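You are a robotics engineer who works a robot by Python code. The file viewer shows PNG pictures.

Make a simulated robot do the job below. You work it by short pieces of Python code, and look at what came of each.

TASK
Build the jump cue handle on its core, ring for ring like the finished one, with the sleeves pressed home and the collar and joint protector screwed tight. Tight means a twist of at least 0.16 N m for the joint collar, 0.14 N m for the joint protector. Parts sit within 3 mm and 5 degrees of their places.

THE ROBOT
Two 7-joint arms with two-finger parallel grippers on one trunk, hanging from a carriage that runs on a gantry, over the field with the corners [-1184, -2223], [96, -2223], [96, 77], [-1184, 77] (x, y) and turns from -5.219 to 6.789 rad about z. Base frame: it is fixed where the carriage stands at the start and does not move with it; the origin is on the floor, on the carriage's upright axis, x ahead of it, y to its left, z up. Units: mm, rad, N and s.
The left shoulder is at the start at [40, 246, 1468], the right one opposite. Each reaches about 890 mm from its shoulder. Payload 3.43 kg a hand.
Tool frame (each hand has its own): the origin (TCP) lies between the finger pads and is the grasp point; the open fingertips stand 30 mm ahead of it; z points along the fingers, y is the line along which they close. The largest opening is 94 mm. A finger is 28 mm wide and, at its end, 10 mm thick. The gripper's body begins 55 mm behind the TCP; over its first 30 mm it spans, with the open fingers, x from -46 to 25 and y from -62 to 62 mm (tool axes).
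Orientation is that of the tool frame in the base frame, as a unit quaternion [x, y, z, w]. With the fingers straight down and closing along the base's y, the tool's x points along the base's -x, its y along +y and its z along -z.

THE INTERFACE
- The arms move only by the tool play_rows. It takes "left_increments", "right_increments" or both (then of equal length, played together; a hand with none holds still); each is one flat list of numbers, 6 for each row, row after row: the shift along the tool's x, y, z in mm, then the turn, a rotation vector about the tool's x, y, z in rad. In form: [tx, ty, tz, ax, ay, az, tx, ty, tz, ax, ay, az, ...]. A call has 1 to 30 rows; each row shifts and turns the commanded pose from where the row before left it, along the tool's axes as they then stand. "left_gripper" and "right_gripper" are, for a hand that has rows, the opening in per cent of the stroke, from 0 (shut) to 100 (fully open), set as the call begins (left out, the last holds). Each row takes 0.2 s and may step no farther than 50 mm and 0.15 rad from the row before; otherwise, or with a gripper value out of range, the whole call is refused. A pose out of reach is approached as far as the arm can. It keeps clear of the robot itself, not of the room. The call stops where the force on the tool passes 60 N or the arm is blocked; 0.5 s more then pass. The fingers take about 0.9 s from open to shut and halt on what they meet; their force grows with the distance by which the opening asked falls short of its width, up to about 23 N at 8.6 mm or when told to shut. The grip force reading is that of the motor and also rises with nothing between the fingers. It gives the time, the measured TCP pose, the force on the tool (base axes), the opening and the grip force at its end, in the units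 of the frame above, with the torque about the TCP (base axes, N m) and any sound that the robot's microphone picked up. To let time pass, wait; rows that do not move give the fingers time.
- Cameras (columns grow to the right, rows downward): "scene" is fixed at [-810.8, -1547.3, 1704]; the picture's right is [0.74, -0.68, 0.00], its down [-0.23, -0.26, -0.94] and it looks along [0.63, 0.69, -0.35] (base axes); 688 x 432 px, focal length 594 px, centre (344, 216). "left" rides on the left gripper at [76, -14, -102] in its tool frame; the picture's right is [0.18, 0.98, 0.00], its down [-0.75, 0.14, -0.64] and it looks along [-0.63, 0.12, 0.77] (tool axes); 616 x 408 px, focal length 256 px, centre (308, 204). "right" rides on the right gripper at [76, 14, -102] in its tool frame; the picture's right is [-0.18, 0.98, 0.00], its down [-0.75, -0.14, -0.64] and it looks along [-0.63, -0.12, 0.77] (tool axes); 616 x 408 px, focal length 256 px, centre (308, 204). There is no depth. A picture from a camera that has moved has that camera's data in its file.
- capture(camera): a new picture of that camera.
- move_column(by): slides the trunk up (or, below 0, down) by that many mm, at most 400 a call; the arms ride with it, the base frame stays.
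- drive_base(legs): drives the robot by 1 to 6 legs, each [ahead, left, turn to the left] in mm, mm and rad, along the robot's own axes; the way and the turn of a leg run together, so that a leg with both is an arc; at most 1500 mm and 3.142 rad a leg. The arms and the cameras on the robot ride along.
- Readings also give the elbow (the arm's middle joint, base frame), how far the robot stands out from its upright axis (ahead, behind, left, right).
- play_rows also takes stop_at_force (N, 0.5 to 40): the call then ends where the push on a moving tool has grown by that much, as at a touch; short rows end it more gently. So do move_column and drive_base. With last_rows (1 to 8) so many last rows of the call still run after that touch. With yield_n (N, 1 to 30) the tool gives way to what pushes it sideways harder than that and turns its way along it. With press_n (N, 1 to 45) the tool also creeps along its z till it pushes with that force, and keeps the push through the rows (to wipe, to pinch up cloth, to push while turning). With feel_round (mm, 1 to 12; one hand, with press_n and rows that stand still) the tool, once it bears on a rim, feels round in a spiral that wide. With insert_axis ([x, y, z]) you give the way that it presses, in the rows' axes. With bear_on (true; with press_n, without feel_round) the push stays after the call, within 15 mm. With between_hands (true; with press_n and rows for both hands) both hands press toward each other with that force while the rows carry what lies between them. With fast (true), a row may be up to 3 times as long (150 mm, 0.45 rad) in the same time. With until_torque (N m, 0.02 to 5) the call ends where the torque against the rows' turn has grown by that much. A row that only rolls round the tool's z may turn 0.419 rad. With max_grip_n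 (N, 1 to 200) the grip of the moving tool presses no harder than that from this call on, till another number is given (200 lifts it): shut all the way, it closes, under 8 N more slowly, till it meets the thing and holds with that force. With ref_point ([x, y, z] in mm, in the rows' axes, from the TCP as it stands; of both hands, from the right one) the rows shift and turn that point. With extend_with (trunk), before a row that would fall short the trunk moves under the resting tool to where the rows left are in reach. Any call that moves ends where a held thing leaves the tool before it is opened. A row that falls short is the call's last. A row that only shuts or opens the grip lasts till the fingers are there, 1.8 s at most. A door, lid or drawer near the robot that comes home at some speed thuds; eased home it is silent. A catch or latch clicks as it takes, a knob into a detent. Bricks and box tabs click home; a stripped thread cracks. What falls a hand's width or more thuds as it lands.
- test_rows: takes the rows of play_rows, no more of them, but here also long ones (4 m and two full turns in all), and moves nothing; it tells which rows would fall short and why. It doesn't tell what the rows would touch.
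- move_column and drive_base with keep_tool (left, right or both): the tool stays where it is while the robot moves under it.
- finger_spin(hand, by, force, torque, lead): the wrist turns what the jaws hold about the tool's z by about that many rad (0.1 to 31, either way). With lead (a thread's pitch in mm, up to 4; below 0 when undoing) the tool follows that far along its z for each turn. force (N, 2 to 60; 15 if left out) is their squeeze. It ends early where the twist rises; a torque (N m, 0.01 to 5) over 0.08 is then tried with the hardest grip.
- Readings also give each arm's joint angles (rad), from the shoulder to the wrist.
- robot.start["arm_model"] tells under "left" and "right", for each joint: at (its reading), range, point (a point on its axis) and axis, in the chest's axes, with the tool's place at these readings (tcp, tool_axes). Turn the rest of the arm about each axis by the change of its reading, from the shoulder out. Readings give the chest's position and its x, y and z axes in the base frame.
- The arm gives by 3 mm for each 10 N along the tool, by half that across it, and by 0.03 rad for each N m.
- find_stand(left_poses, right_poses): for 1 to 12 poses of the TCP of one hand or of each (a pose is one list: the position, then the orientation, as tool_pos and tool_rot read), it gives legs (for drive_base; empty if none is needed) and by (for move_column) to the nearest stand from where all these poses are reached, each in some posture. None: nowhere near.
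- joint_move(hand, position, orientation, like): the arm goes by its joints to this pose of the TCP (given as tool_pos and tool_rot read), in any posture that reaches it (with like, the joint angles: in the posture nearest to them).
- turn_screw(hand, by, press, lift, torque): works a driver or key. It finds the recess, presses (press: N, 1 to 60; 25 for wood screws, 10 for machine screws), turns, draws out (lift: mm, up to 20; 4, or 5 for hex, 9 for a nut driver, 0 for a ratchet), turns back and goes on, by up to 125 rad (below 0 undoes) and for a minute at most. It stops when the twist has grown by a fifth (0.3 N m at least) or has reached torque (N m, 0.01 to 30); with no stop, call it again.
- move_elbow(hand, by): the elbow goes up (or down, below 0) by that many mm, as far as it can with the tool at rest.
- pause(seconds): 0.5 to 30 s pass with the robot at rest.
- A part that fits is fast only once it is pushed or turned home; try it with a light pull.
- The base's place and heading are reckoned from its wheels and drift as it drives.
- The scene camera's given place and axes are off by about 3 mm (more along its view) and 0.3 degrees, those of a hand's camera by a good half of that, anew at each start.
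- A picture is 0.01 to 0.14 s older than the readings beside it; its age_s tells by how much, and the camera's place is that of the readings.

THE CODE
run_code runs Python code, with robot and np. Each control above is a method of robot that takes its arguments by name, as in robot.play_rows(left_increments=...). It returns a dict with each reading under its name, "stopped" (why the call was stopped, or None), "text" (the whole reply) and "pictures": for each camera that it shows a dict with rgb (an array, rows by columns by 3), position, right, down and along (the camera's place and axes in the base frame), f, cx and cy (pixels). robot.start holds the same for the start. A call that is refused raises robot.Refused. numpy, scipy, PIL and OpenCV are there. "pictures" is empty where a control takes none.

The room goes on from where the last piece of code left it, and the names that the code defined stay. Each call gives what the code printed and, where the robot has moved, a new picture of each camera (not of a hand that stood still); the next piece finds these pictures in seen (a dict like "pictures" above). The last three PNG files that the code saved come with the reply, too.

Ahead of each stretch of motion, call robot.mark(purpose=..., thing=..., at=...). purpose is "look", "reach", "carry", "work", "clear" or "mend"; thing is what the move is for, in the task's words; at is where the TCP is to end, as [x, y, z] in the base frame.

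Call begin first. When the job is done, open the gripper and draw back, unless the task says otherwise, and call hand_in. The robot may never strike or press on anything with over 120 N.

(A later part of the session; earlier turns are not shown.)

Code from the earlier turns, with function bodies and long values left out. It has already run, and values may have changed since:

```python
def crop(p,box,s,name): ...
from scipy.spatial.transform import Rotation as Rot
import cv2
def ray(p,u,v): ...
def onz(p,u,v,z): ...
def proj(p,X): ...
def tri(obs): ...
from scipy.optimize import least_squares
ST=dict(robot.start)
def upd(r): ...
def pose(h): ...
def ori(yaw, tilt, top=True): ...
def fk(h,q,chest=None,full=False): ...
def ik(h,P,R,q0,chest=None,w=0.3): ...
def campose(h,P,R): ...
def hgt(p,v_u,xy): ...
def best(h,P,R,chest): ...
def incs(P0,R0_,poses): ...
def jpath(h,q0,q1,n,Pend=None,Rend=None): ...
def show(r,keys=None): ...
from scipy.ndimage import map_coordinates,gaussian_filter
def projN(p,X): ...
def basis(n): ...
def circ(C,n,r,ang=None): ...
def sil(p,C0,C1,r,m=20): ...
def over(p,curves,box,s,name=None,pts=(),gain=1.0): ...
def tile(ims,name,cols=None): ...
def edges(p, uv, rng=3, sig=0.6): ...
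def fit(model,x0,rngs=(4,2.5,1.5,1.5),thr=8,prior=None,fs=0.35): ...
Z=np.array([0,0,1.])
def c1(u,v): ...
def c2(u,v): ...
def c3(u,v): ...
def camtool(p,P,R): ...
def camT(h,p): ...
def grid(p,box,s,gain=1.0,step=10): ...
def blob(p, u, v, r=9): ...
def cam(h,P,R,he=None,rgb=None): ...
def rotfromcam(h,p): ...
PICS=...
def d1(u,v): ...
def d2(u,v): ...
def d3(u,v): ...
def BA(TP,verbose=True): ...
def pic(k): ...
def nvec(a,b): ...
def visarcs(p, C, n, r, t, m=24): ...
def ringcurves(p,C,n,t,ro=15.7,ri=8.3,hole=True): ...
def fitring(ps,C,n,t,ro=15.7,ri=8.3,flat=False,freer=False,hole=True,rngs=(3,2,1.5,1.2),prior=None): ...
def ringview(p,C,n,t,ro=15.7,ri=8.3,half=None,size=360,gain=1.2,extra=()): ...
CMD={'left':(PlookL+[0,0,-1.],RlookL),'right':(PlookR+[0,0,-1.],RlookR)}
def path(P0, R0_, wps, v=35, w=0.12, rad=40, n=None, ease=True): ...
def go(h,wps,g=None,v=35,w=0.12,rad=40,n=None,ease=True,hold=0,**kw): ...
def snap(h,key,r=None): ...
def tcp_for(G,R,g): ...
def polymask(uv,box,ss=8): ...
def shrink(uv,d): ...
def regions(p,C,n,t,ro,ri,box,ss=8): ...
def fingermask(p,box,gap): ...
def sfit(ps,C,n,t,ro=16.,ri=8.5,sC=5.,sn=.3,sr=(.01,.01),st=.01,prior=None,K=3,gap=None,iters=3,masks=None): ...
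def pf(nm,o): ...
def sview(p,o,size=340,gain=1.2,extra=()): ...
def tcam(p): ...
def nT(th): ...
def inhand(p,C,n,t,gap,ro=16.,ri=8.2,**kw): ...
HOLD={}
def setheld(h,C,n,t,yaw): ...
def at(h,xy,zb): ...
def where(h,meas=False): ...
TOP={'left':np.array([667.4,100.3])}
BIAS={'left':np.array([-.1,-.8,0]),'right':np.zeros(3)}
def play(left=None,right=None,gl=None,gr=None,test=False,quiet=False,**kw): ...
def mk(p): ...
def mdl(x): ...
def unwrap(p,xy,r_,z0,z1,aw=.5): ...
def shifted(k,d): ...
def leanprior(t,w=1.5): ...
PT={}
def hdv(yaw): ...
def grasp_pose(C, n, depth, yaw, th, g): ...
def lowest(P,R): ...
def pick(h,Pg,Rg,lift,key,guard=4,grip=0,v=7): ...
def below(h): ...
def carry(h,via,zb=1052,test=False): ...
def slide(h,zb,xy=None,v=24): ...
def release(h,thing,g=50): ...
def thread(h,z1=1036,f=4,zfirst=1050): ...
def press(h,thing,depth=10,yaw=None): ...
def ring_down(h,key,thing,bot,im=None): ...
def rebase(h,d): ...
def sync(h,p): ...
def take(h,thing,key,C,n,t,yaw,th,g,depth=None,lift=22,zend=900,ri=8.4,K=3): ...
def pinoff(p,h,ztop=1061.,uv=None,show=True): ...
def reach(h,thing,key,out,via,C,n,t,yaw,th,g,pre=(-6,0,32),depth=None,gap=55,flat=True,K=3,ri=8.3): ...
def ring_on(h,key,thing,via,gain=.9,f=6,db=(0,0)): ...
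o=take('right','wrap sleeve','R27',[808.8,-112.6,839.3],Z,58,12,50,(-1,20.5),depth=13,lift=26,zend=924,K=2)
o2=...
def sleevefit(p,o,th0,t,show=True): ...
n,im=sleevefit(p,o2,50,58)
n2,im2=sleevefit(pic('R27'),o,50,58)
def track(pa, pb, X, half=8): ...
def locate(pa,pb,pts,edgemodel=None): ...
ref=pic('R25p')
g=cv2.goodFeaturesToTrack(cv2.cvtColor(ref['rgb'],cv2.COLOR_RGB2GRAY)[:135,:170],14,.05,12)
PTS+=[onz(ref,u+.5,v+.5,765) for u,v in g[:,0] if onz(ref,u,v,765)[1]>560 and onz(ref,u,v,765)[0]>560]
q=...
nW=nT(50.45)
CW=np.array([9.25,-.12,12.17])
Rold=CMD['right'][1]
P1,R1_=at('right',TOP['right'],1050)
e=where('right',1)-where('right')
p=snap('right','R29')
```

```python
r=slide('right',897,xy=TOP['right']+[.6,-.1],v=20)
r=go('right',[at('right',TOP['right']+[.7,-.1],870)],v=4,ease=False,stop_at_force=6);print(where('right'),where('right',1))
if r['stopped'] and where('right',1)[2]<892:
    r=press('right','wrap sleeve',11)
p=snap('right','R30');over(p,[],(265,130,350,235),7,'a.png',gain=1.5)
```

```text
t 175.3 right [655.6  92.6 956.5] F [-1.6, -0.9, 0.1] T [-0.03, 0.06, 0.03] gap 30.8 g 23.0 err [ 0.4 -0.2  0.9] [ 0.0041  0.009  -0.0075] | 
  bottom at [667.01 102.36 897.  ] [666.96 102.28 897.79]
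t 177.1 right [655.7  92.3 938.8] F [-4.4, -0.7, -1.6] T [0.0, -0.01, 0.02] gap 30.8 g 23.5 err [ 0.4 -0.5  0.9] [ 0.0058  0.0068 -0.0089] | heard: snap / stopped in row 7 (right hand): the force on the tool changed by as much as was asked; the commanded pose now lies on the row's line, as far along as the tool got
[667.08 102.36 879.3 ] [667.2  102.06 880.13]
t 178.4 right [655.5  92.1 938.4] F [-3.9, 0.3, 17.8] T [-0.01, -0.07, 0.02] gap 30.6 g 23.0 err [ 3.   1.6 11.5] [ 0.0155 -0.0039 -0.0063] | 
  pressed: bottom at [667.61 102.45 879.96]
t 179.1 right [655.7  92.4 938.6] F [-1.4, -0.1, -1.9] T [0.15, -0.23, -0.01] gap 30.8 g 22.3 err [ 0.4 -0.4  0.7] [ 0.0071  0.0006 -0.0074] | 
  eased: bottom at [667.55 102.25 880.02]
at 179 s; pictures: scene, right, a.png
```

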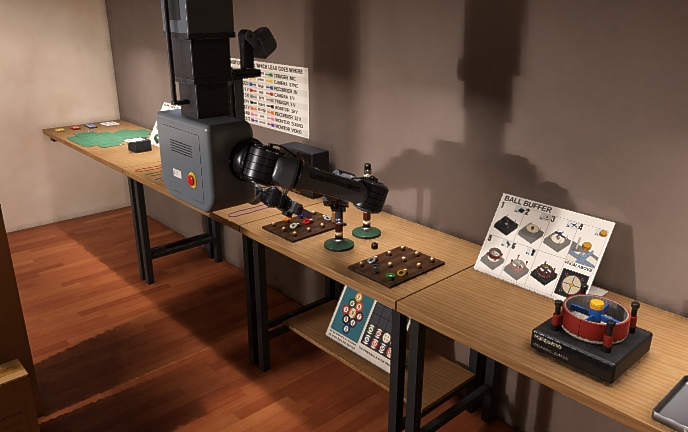

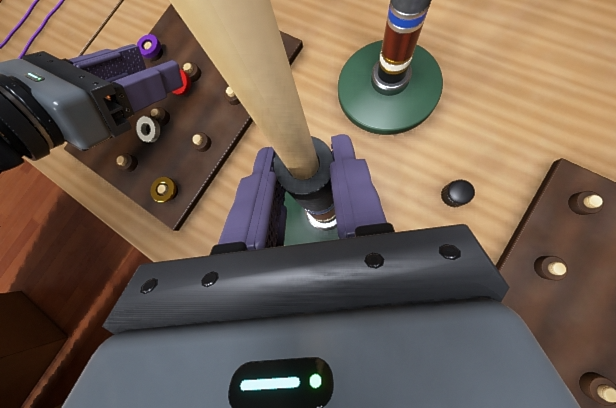

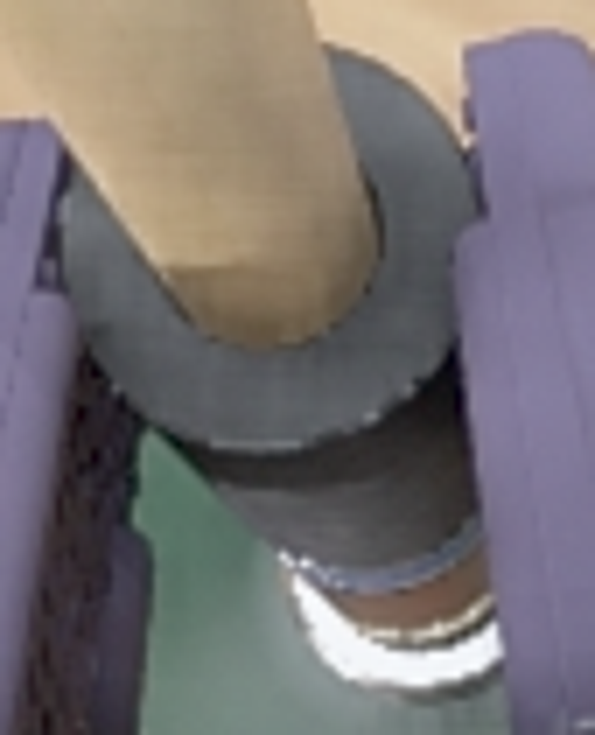

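```python
out=release('right','wrap sleeve',55);STACK=938.
ims=[]
def multi(nm,keys,C,n,t,ri=8.4):
    res=[]
    for k in keys:
        p=pic(k);o=sfit([p],C,n,t,ri=ri,sn=.08,sr=(.15,.3),sC=4,prior=leanprior(t,3),iters=4);pf(nm+' '+k,o);ims.append(sview(p,o,300,1.2));res.append(o)
    return res
a=multi('S4',['R3','R23','R5','L10','L16'],[635,-111.5,782],nvec(-.38,0),5)
b=multi('S1',['L2','L21','L22','L24','R7'],[811,340,782],nvec(.05,-.38),5)
c=multi('G4',['R23','R0' if 'R0' in PICS else 'R5','L8','L20','L23r'],[635,-267,782],nvec(-.38,-.05),5)
tile(ims,'a.png',5)
```

```text
t 180.1 right [655.9  92.4 937.9] F [0.2, 0.2, -0.3] T [0.0, -0.03, 0.0] gap 51.7 g 0.0 err [ 0.6 -0.4 -0. ] [ 0.0071  0.0006 -0.0074] | 
S4 R3 [ 637.3  -112.94  782.  ] [-0.399  0.011  0.917] tilt 23.5 t 5.00 ro 15.92 ri 8.30 [np.float64(12.4)] [0.07 0.05 0.14 0.15 0.16]
S4 R23 [ 637.5  -114.84  781.07] [-0.373  0.091  0.924] tilt 22.5 t 5.00 ro 15.75 ri 9.11 [np.float64(8.2)] [0.04 0.02 0.07 0.09 0.08]
S4 R5 [ 635.62 -111.89  781.55] [-0.374  0.051  0.926] tilt 22.2 t 5.00 ro 15.92 ri 8.44 [np.float64(10.4)] [0.03 0.1  0.16 0.09 0.08]
S4 L10 [ 636.82 -114.66  781.79] [-0.383  0.099  0.918] tilt 23.3 t 5.00 ro 16.21 ri 7.46 [np.float64(13.5)] [0.08 0.38 0.25 0.16 0.13]
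S4 L16 [ 636.71 -112.97  782.1 ] [-0.386  0.104  0.917] tilt 23.6 t 5.00 ro 16.21 ri 7.53 [np.float64(13.9)] [0.08 0.27 0.21 0.17 0.15]
S1 L2 [810.15 338.58 781.53] [ 0.02  -0.366  0.93 ] tilt 21.5 t 5.00 ro 15.80 ri 9.00 [np.float64(8.6)] [0.32 0.12 0.28 0.21 0.24]
S1 L21 [810.88 337.94 780.29] [-0.052 -0.334  0.941] tilt 19.8 t 5.00 ro 15.56 ri 9.06 [np.float64(6.6)] [0.11 0.04 0.16 0.13 0.12]
S1 L22 [810.96 339.15 781.9 ] [-0.122 -0.361  0.924] tilt 22.4 t 5.00 ro 16.07 ri 8.10 [np.float64(9.5)] [0.12 0.04 0.17 0.15 0.12]
S1 L24 [810.64 337.4  780.84] [-0.087 -0.33   0.94 ] tilt 19.9 t 5.00 ro 16.25 ri 8.08 [np.float64(11.2)] [0.26 0.08 0.24 0.19 0.17]
S1 R7 [809.56 340.89 781.9 ] [ 0.033 -0.396  0.918] tilt 23.4 t 5.00 ro 15.94 ri 8.66 [np.float64(17.0)] [0.14 0.17 0.19 0.26 0.25]
G4 R23 [ 636.62 -267.36  782.13] [-0.398 -0.075  0.914] tilt 23.9 t 5.00 ro 15.90 ri 8.32 [np.float64(9.6)] [0.09 0.11 0.15 0.13 0.14]
G4 R5 [ 635.26 -266.62  781.41] [-0.352 -0.088  0.932] tilt 21.3 t 5.00 ro 15.44 ri 9.11 [np.float64(7.4)] [0.08 0.08 0.21 0.18 0.22]
G4 L8 [ 636.16 -266.07  781.83] [-0.385 -0.096  0.918] tilt 23.4 t 5.00 ro 15.96 ri 8.51 [np.float64(12.6)] [0.28 0.48 0.34 0.33 0.23]
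G4 L20 [ 636.47 -267.42  781.31] [-0.368 -0.004  0.93 ] tilt 21.6 t 5.00 ro 15.89 ri 8.60 [np.float64(11.4)] [0.16 0.47 0.23 0.24 0.24]
G4 L23r [ 635.85 -267.75  781.95] [-0.405 -0.023  0.914] tilt 23.9 t 5.00 ro 16.04 ri 8.15 [np.float64(9.8)] [0.16 0.4  0.26 0.24 0.22]
at 180 s; pictures: scene, right, a.png
```

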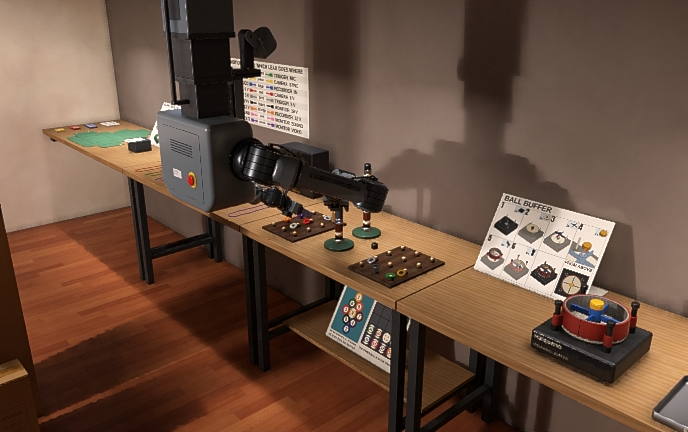

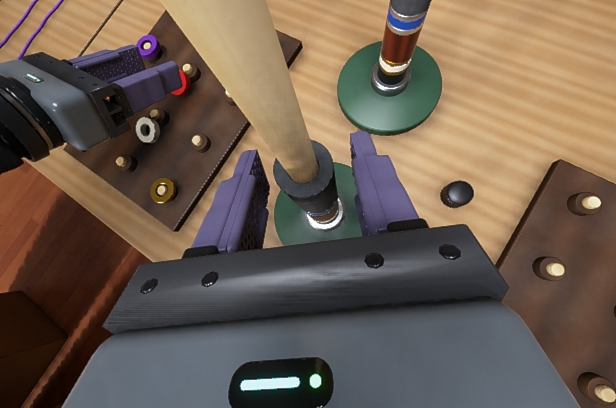

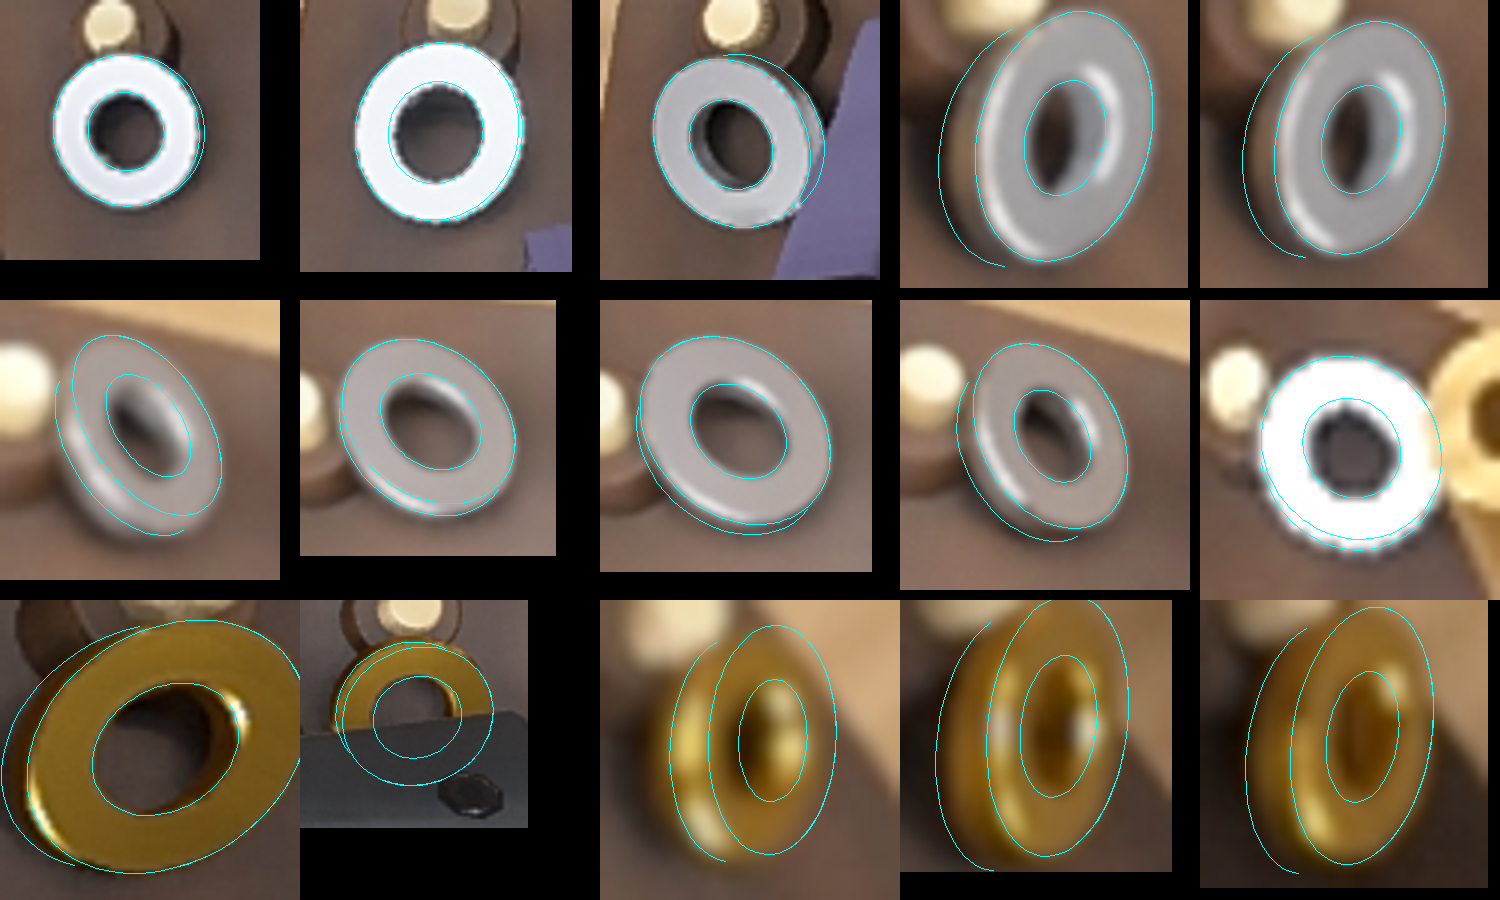

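```python
nS4=nvec(-.39,.025)
o,pR=reach('right','third silver ring','R31',out,[((-25,55,70),None)],[636.7,-112.6,781.8],nS4,5,-2,33,(-8.5,25.5),pre=(-12,0,32),flat=False)
```

```text
grasp [ 621.3 -111.8  800.8] lowest 772.1 body edge [ 550.  -109.4  793.4]
test 13 every row is in reach
t 183.1 right [ 610.1 -111.3  832.6] F [0.5, 0.0, -0.7] T [0.0, -0.03, 0.03] gap 51.7 g 0.1 err [ 0.8  0.1 -0.2] [ 0.007   0.0004 -0.0019] | 
q [1.274, 0.724, -2.21, 1.904, 0.319, -1.152, -1.377]
third silver ring [ 637.11 -113.61  781.75] [-0.392  0.025  0.92 ] tilt 23.1 t 5.00 ro 15.95 ri 8.50 [np.float64(11.9)] [0.06 0.02 0.13 0.14 0.19]
at 183 s; pictures: scene, right, a.png
```

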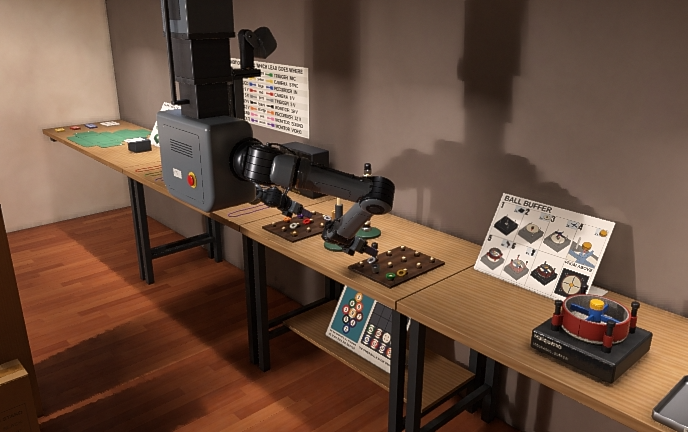

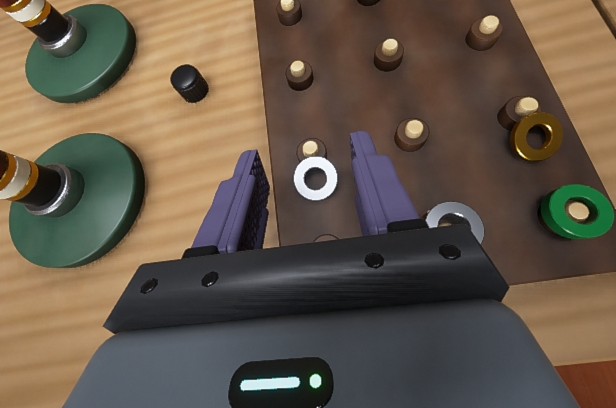

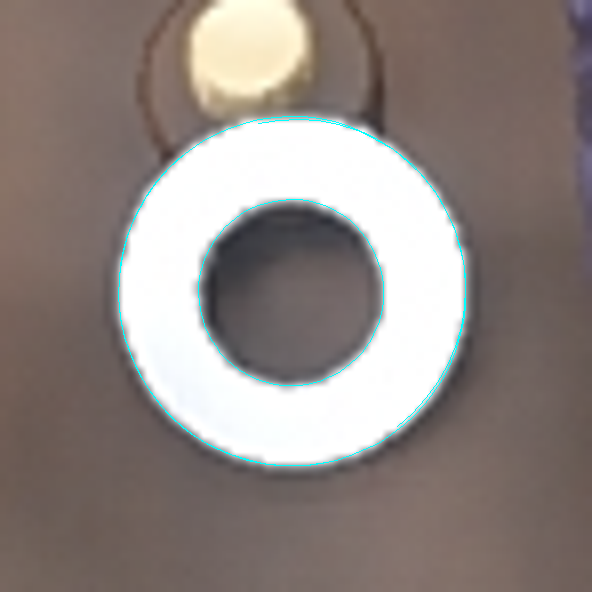

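```python
o=take('right','third silver ring','R32',o['C'],nS4,5,-2,33,(-8.8,25.8),zend=948,lift=25)
if o is not None:
    TOP['right']=np.array([666.3,102.2]);setheld('right',o['C']*[1,0,1],nT(33),5,40);print(below('right'))
    viaR=[(np.array([615,-80,1010.]),ori(22,42))]
    t=carry('right',viaR,test=True)
    H=HOLD['right'];P,R=at('right',TOP['right'],944);print('pin top in tool',R.inv().apply(np.r_[TOP['right'],1062]-P).round(1),'shoulder',R.inv().apply(np.r_[TOP['right'],1045]-P).round(1))
```

```text
grasp [ 621.6 -112.8  801.2] lowest 772.4
t 185.0 right [ 621.5 -112.   800.4] F [-0.4, 0.8, 0.8] T [0.03, 0.02, 0.02] gap 51.7 g 0.1 err [-0.1  0.8 -0.8] [ 0.007   0.0004 -0.0019] | 
t 186.0 right [ 621.4 -112.   800.6] F [0.1, 0.0, 0.5] T [-0.02, -0.01, 0.01] gap 30.8 g 23.6 err [-0.2  0.8 -0.6] [ 0.0081  0.0004 -0.0082] | 
t 186.8 right [ 609.  -110.4  824.6] F [-0.1, 0.3, -0.2] T [-0.03, 0.0, 0.01] gap 30.8 g 22.9 err [-2.9  1.8  0.4] [ 0.0089  0.0004 -0.0054] | 
expected [-7.44  0.   23.7 ]
inhand C [-7.1  -0.16 23.56] theta 33.6 ny -0.012 ro 15.95 ri 8.55 [np.float64(14.3)] [0.08 0.03 0.11 0.11 0.14]
4.156207944474276
test 17 every row is in reach
pin top in tool [ 54.4  -0.  -71.2] shoulder [ 45.2  -0.  -57. ]
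at 187 s; pictures: scene, right, b.png
```

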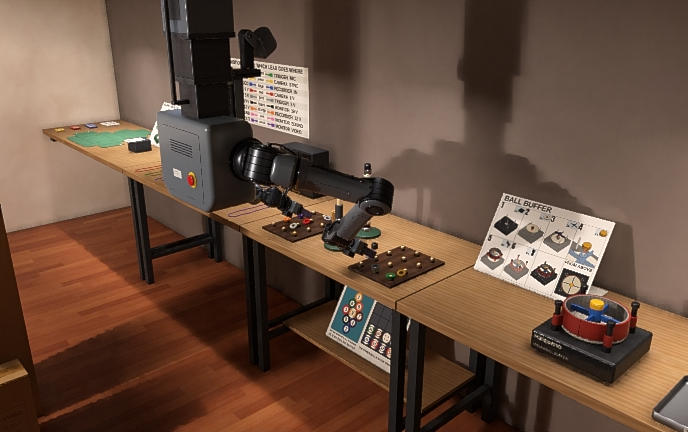

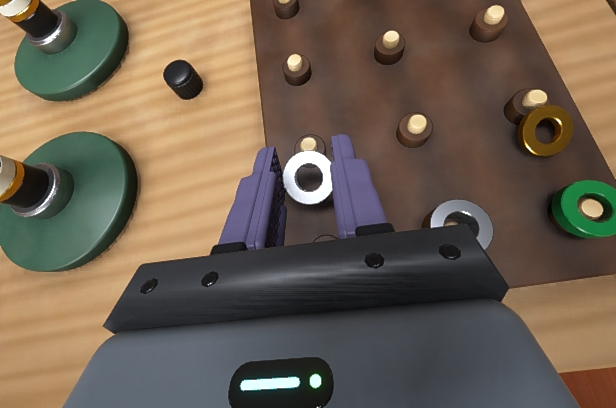

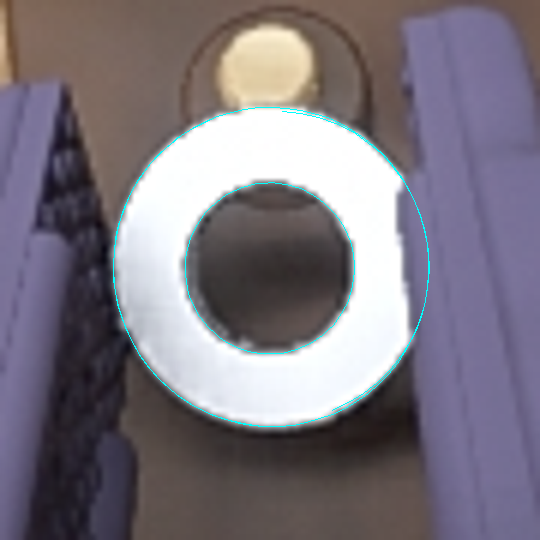

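```python
out=ring_on('right','R33','third silver ring',viaR,db=(.4,-.3))
```

```text
t 190.6 right [ 661.6   96.8 1080.9] F [-0.3, 0.1, 0.2] T [0.01, 0.02, 0.0] gap 30.8 g 23.0 err [ 0.6 -1.   0.3] [ 0.0088  0.0056 -0.0073] | 
pin [ 3.0643e+02  1.7802e+02  5.7200e+00  5.3800e+00 -2.9000e-01] offset [-0.42  0.8 ] pin at [666.33 102.24]
t 192.0 right [ 660.8   98.1 1064.2] F [-0.9, -0.3, -0.6] T [-0.04, -0.03, 0.0] gap 30.8 g 23.1 err [-0.4  0.6 -0.4] [ 0.0088  0.0056 -0.0073] | 
  bottom at [ 666.49  101.94 1036.  ] [ 665.94  102.73 1035.58]
t 193.6 right [661.1  98.1 973.3] F [0.0, 0.5, 0.3] T [0.01, 0.0, -0.02] gap 30.8 g 23.2 err [-0.5  0.9  0. ] [ 0.0088  0.0056 -0.0073] | 
  bottom at [666.89 101.64 944.66] [666.24 102.73 944.68]
t 194.3 right [661.1  98.1 973.2] F [0.1, 0.2, 0.1] T [0.0, -0.02, 0.01] gap 51.7 g 0.1 err [-0.5  0.9 -0.1] [ 0.0088  0.0056 -0.0073] |
at 194 s; pictures: scene, right, a.png
```

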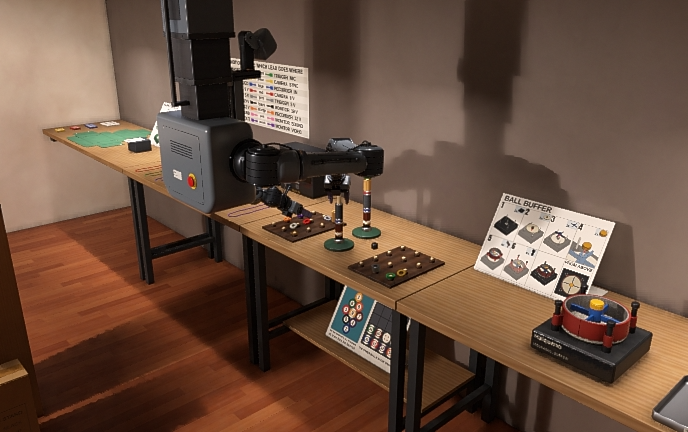

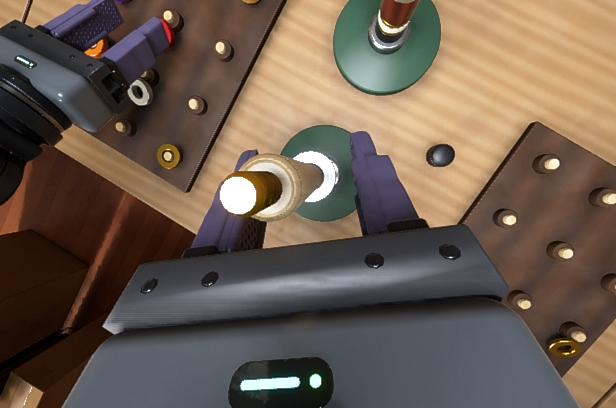

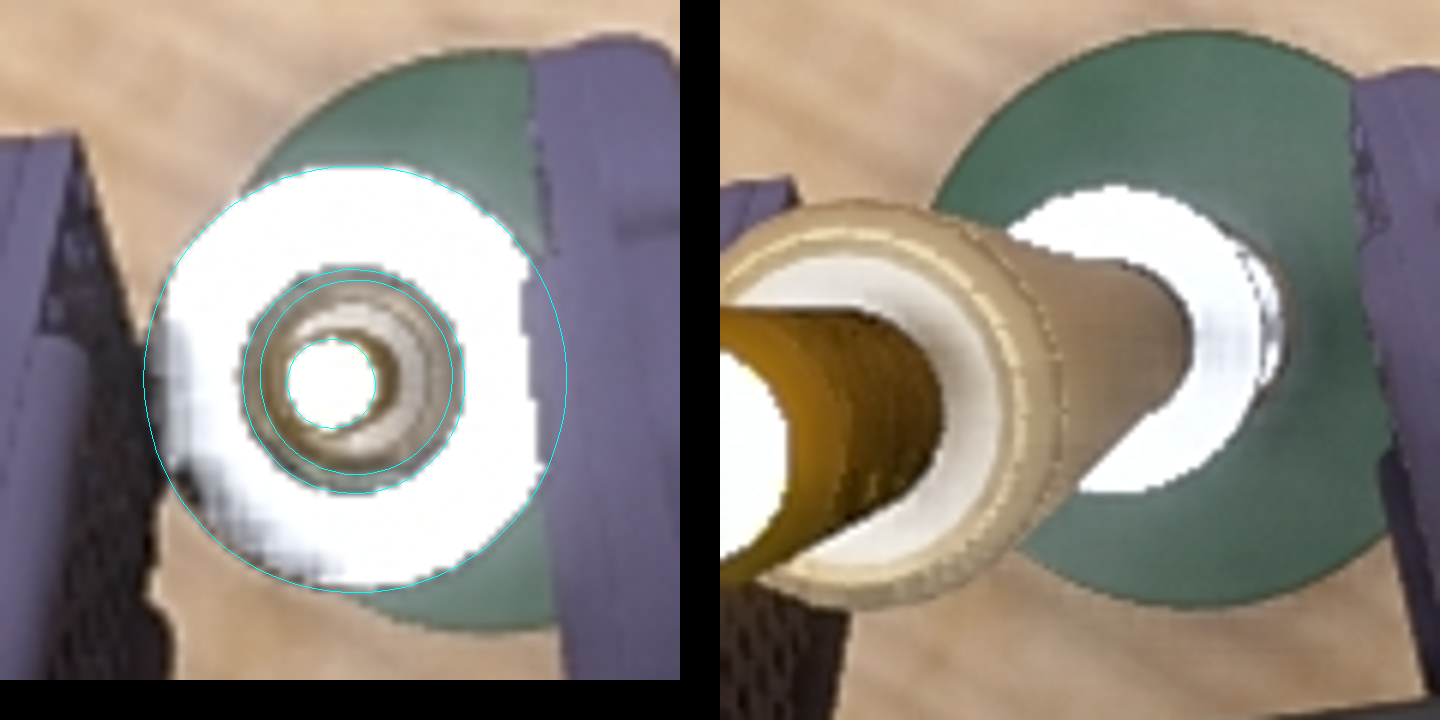

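```python
STACK=943.
oG,pG=reach('right','green ring','R34',out,[((-5,110,90),None)],[584.4,-263.5,789],Z,8,5,33,(-5.5,23.5),pre=(-6,0,32))
import shutil;shutil.copy('a.png','c.png')
pL=snap('left','L25');o=sfit([pL],PT['red']['C'],PT['red']['n'],8,sn=.01,sr=(.15,.3),gap=[52],prior=leanprior(8,3));pf('red',o);sync('left',pL)
if np.linalg.norm(o['C']-PT['red']['C'])<4 and max(o['s'])<13:
    o=take('left','red ring','L26',o['C'],nvec(-.41,-.04),8,5,32,(-7.5,25),zend=955,lift=25)
    if o is not None:
        TOP['left']=np.array([667.5,102.]);setheld('left',o['C']*[1,0,1],nT(32),8,-40);print(below('left'))
        viaL=[(np.array([660,300,1010.]),ori(-18,42))]
        t=carry('left',viaL,test=True)
        P,R=at('left',TOP['left'],950);print('pin top in tool',R.inv().apply(np.r_[TOP['left'],1062]-P).round(1),'shoulder',R.inv().apply(np.r_[TOP['left'],1045]-P).round(1))
```

```text
grasp [ 576.2 -264.2  807.7] lowest 774.9 body edge [ 508.  -270.2  828.8]
test 15 every row is in reach
t 197.8 right [ 568.8 -263.2  838.7] F [-0.8, 0.5, -0.1] T [-0.01, 0.0, 0.0] gap 51.7 g 0.0 err [-1.5  1.5 -1. ] [ 0.0103  0.0039 -0.0028] | 
q [1.216, 1.232, -1.794, 1.99, -0.522, -0.586, -1.222]
green ring [ 583.93 -262.71  789.  ] [0. 0. 1.] tilt 0.0 t 8.00 ro 15.80 ri 8.55 [np.float64(11.6)] [0.02 0.02 0.   0.   0.  ]
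red [709.78 364.48 784.88] [-0.412 -0.048  0.91 ] tilt 24.5 t 8.00 ro 16.07 ri 8.33 [np.float64(8.8)] [0.07 0.04 0.15 0.12 0.12]
grasp [694.8 363.1 801.3] lowest 772.9
t 199.5 left [695.7 362.8 801.7] F [-0.1, 0.3, -0.2] T [-0.01, 0.0, -0.01] gap 51.6 g 0.0 err [ 0.9 -0.3  0.4] [-0.0013 -0.0036 -0.0039] | 
t 200.9 left [695.6 362.8 801.6] F [0.4, 0.0, -0.3] T [-0.02, 0.0, 0.0] gap 31.1 g 23.2 err [ 0.8 -0.3  0.3] [-0.0013 -0.0036 -0.0039] | 
t 201.8 left [684.9 361.6 824.6] F [-0.4, 0.5, 0.5] T [-0.01, 0.02, 0.0] gap 31.1 g 23.1 err [ 0.3 -0.5  0.5] [-0.0013 -0.0036 -0.0039] | 
expected [-5.38  0.   21.61]
inhand C [-5.23 -0.18 21.12] theta 32.1 ny 0.026 ro 15.99 ri 8.46 [np.float64(13.5)] [0.14 0.05 0.2  0.16 0.17]
4.177070853443106
test 17 every row is in reach
pin top in tool [ 49.9  -0.  -67.1] shoulder [ 40.9  -0.  -52.7]
at 202 s; pictures: scene, right, left, a.png, c.png, b.png
```

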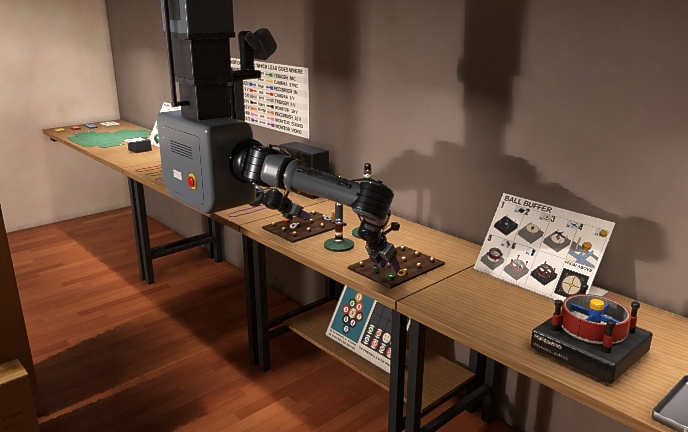

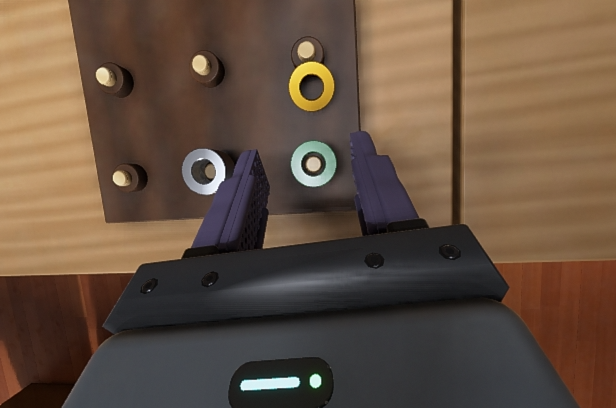

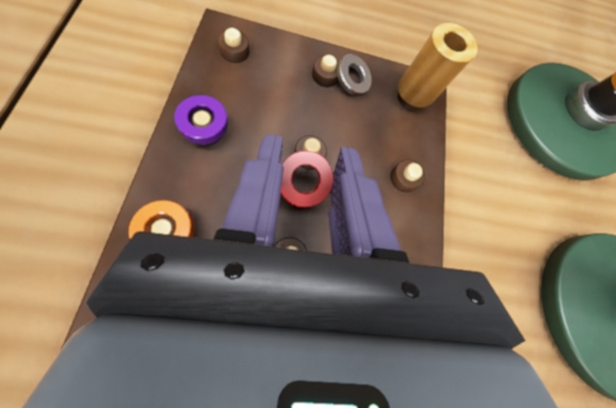

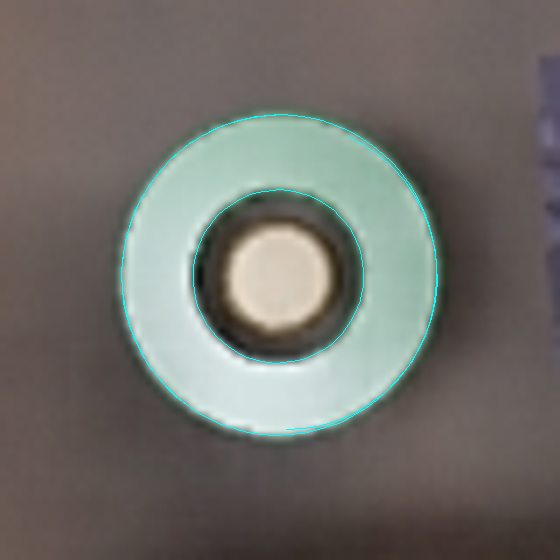

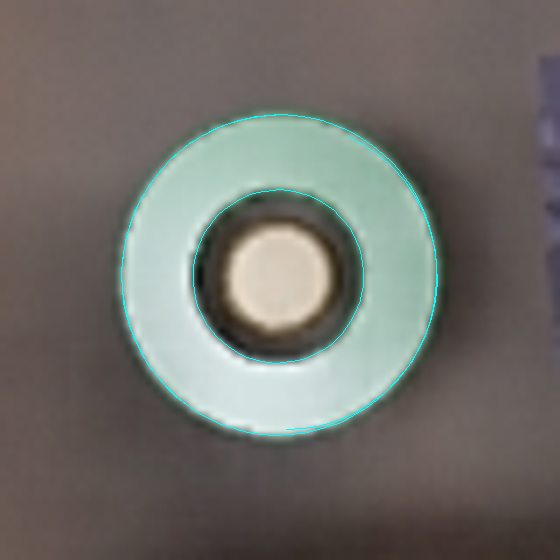

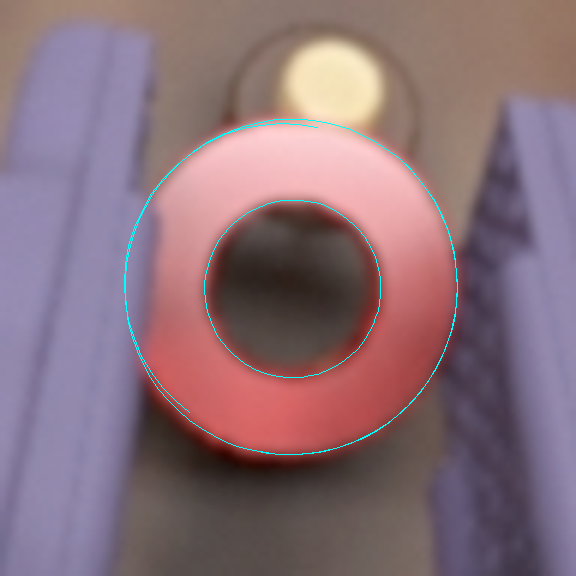

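```python
out=ring_on('left','L27','red ring',viaL,db=(0,0))
print(ST['left_joint angles'])
```

```text
t 205.6 left [ 660.7  105.9 1082.1] F [0.3, 0.4, -0.6] T [0.02, 0.01, 0.03] gap 31.1 g 22.8 err [-1.6 -0.4  1.4] [-0.0011 -0.0065 -0.0024] | 
pin [306.77 178.46   6.06   5.6    0.47] offset [ 0.2  -0.53] pin at [666.3  100.96]
t 207.0 left [ 661.1  107.4 1065.6] F [-0.7, -0.2, 0.6] T [-0.02, 0.02, -0.01] gap 31.1 g 22.7 err [0.2 2.  0.9] [-0.0034 -0.0056 -0.0011] | 
  bottom at [ 666.06  101.08 1036.  ] [ 666.44  102.95 1036.96]
t 208.6 left [660.9 107.8 977.3] F [-0.2, 0.2, -0.7] T [0.0, 0.0, -0.03] gap 31.1 g 22.8 err [ 0.   2.4 -1.1] [-0.0011 -0.0065 -0.0024] | 
  bottom at [666.06 101.08 949.68] [666.26 103.41 948.66]
t 209.3 left [660.9 108.1 977.2] F [-0.5, -0.1, -1.3] T [0.03, 0.0, 0.01] gap 52.0 g 0.0 err [ 0.   2.7 -1.2] [-0.003  -0.007  -0.0119] | 
[1.436, 0.532, -1.525, 1.702, -1.03, -0.344, -1.237]
at 209 s; pictures: scene, left, a.png
```

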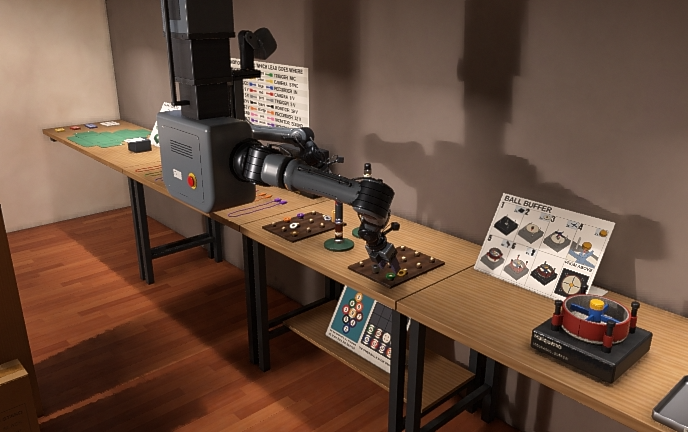

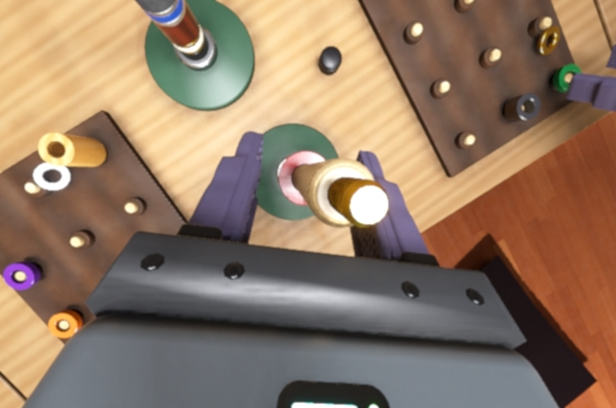

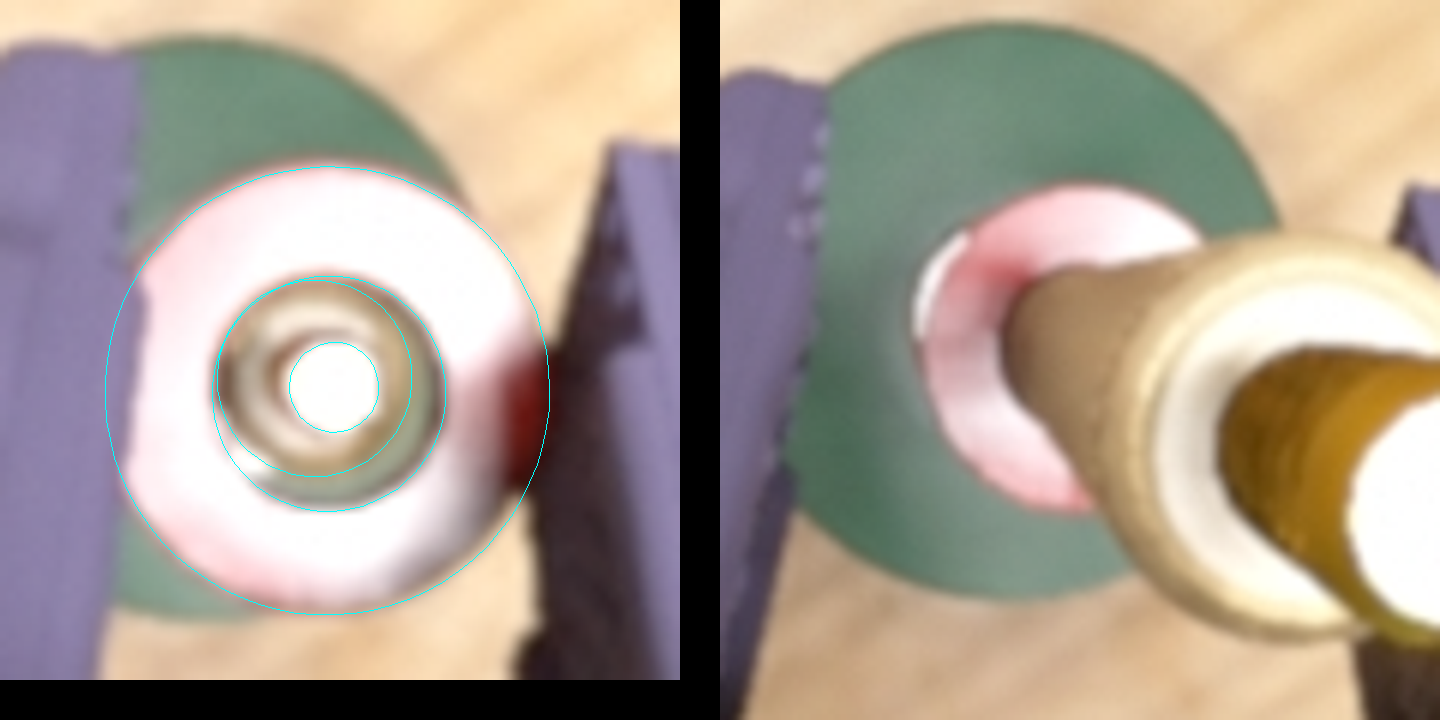

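```python
STACK=951.
nS1=nvec(0.01,-.38);CS1=np.array([810.7,339.5,781.7]);qL=np.array(ST['left_joint angles']);print(ST['chest position'],ST['right_joint angles'])
for H in(1250,1170,1120,1070):
  for yaw,th in((-86,32),(-80,32),(-80,45),(-80,24)):
    Pg,Rg=grasp_pose(CS1,nS1,2.5,yaw,th,(-8.8,25.8));q,e,m=ik('left',Pg,Rg,qL,[91,69,H,0],w=.1);p_,O,pts=fk('left',q,[91,69,H,0],True)
    print(H,yaw,th,lowest(Pg,Rg),q.round(2),round(e,1),round(m,2),pts[3].round())
for rot in(-.15,-.25):
  for H in(1250,1190):
    Pg,Rg=grasp_pose(CS1,nS1,2.5,-86,32,(-8.8,25.8));q,e,m=ik('left',Pg,Rg,qL,[91,69,H,rot],w=.1);print(rot,H,q.round(2),round(e,1),round(m,2))
print(robot.find_stand(left_poses=[list(Pg)+list(Rg.as_quat())]))
```

```text
[89.6, 69.3, 1250.2] [1.243, 1.229, -1.829, 1.988, -0.511, -0.586, -1.216]
1250 -86 32 773.9 [ 1.33  0.1  -2.57  0.24 -0.55  0.9  -2.22] 23.9 0.0 [ 454.  330. 1145.]
1250 -80 32 772.7 [ 1.33  0.09 -2.57  0.24 -0.54  0.87 -2.11] 15.0 0.0 [ 453.  329. 1142.]
1250 -80 45 771.8 [ 1.27  0.17 -2.57  0.18 -0.17  1.02 -1.9 ] 9.4 0.0 [ 444.  357. 1124.]
1250 -80 24 773.3 [ 1.34  0.05 -2.57  0.26 -0.69  0.76 -2.18] 22.0 0.0 [ 456.  314. 1148.]
1170 -86 32 773.9 [ 1.48  0.1  -2.57  0.31 -0.73  0.98 -2.32] 11.5 0.0 [ 466.  332. 1114.]
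1170 -80 32 772.7 [ 1.48  0.1  -2.57  0.3  -0.72  0.96 -2.21] 2.1 0.0 [ 466.  331. 1112.]
1170 -80 45 771.8 [ 1.47  0.23 -2.4   0.37 -0.59  0.99 -2.23] 0.0 0.16 [ 462.  370. 1114.]
1170 -80 24 773.3 [ 1.49  0.05 -2.57  0.32 -0.85  0.84 -2.26] 9.9 0.0 [ 467.  314. 1117.]
1120 -86 32 773.9 [ 1.58  0.1  -2.57  0.36 -0.83  1.02 -2.37] 7.8 0.0 [ 470.  334. 1096.]
1120 -80 32 772.7 [ 1.6   0.12 -2.53  0.4  -0.83  0.94 -2.27] 0.0 0.04 [ 470.  339. 1103.]
1120 -80 45 771.8 [ 1.58  0.26 -2.31  0.46 -0.78  0.95 -2.36] 0.0 0.25 [ 464.  381. 1101.]
1120 -80 24 773.3 [ 1.58  0.05 -2.57  0.36 -0.95  0.88 -2.32] 6.2 0.0 [ 471.  315. 1098.]
1070 -86 32 773.9 [ 1.67  0.11 -2.57  0.4  -0.92  1.05 -2.42] 7.1 0.0 [ 470.  336. 1079.]
1070 -80 32 772.7 [ 1.69  0.14 -2.51  0.45 -0.94  0.96 -2.33] 0.0 0.06 [ 470.  342. 1086.]
1070 -80 45 771.8 [ 1.68  0.29 -2.29  0.52 -0.89  0.95 -2.4 ] 0.0 0.27 [ 463.  388. 1084.]
1070 -80 24 773.3 [ 1.67  0.05 -2.57  0.4  -1.03  0.92 -2.36] 5.3 0.0 [ 471.  317. 1079.]
-0.15 1250 [ 1.34  0.25 -2.57  0.28 -0.6   0.95 -2.24] 0.1 0.0
-0.15 1190 [ 1.49  0.33 -2.36  0.44 -0.91  0.81 -2.49] 0.0 0.2
-0.25 1250 [ 1.39  0.48 -2.22  0.49 -0.88  0.66 -2.53] 0.0 0.34
-0.25 1190 [ 1.53  0.59 -2.16  0.69 -1.01  0.57 -2.55] 0.0 0.41
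{'stopped': None, 'text': 'legs: [[0.0, 0.0, -0.524]]\nby: -200.0', 'legs': [[0.0, 0.0, -0.524]], 'by': -200.0, 'pictures': {}}
at 209 s; pictures: scene
```

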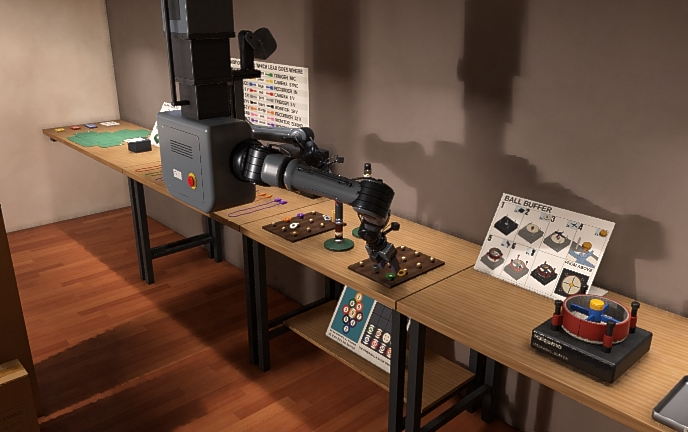

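```python
Pw=np.array([655,215,985.]);Rw=ori(-48,28)
robot.mark(purpose='clear',thing='red ring',at=Pw.tolist())
r=go('left',[(out[0]-[0,0,18],out[1]),(Pw,Rw)],rad=35)
Pg,Rg=grasp_pose(CS1,nS1,2.5,-86,36,(-8.8,25.8))
robot.mark(purpose='reach',thing='fourth silver ring',at=Pg.tolist())
r=show(robot.drive_base(legs=[[0,0,-0.35]],keep_tool='both'));print(r['robot x, y, heading'],r['chest position'],r['chest axes'])
for h in('left','right'): print(h,(pose(h)[0]-CMD[h][0]).round(1),(pose(h)[1]*CMD[h][1].inv()).as_rotvec().round(4))
```

```text
t 211.0 left [655.5 216.2 982.6] F [0.3, -0.8, 0.4] T [0.0, -0.02, -0.02] gap 52.0 g 0.1 err [ 0.5  1.2 -2.4] [-0.0081 -0.0014 -0.0029] | 
t 214.5 stopped: None
left [655.2, 213.4, 983.6] F [0.1, 0.3, 0.3] T [-0.02, -0.02, 0.01] gap 52.0 g 0.1 q [1.374, 1.34, -1.47, 2.072, -1.023, -0.18, -1.403]
right [566.8, -263.7, 838.2] F [-0.3, -0.7, 0.3] T [0.0, 0.01, 0.01] gap 51.7 g 0.0 q [1.267, 0.723, -1.761, 1.686, -0.634, -0.489, -1.279]
[91.3, 70.4, -0.356] [90.6, 70.2, 1256.4] [[0.9376, -0.3477, -0.0001], [0.3477, 0.9376, 0.0001], [0.0, -0.0001, 1.0]]
left [ 0.2 -1.6 -1.4] [-0.0065 -0.0026 -0.0108]
right [-2.  -0.5 -0.5] [ 0.0092  0.0063 -0.0135]
at 214 s; pictures: scene, left
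```

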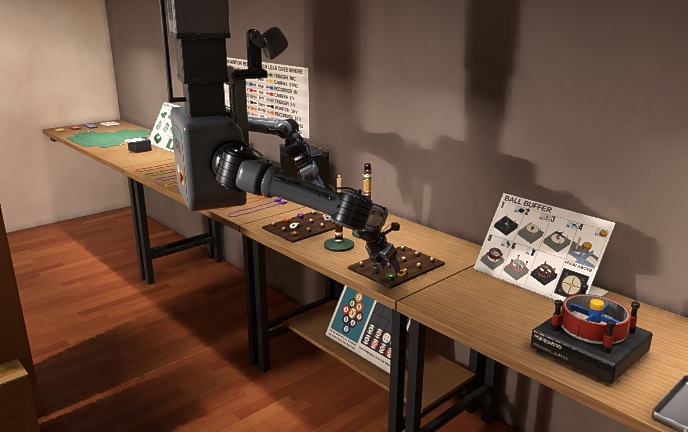

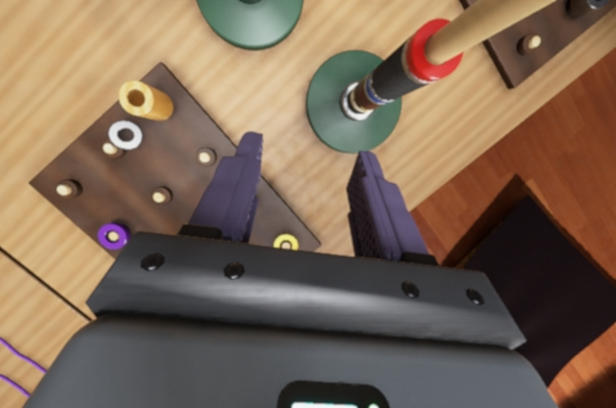

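```python
for h in('left','right'):
    CMD[h]=(pose(h)[0],Rot.from_rotvec([0,0,-.007])*CMD[h][1]);BIAS[h]=np.zeros(3)
p=snap('left','L28');o=sfit([p],[734.2,437.8,789],Z,8,sC=[6,6,.01],sn=.0001,sr=(.3,.3));pf('purple',o)
o=sfit([p],[666.5,102,951],Z,8,sC=[6,6,.01],sn=.0001,sr=(.3,.3));pf('red on core',o)
o,pL=reach('left','fourth silver ring','L29',None,[((-18,14,65),None)],CS1,nS1,5,-86,36,(-8.8,25.8),pre=(-5,0,34),flat=False)
```

```text
purple [733.22 438.66 789.  ] [0. 0. 1.] tilt 0.0 t 8.00 ro 16.58 ri 8.11 [np.float64(7.2)] [0.06 0.06 0.   0.   0.  ]
red on core [666.25 101.45 951.  ] [0. 0. 1.] tilt 0.0 t 8.00 ro 15.80 ri 8.83 [np.float64(12.6)] [0.05 0.06 0.   0.   0.  ]
grasp [810.4 338.  806.5] lowest 773.6 body edge [805.6 395.5 849.1]
test 11 every row is in reach
t 217.0 left [810.1 341.2 841.5] F [-0.4, 0.6, 0.5] T [0.03, -0.02, 0.0] gap 52.0 g 0.0 err [ 0.1 -1.8  1. ] [-0.007  -0.0046 -0.006 ] | 
q [1.337, 0.813, -1.71, 0.702, -1.14, 0.353, -2.78]
fourth silver ring [808.62 338.51 782.03] [-0.001 -0.394  0.919] tilt 23.2 t 5.00 ro 16.17 ri 8.12 [np.float64(11.4)] [0.04 0.05 0.16 0.13 0.14]
at 217 s; pictures: scene, left, a.png
```

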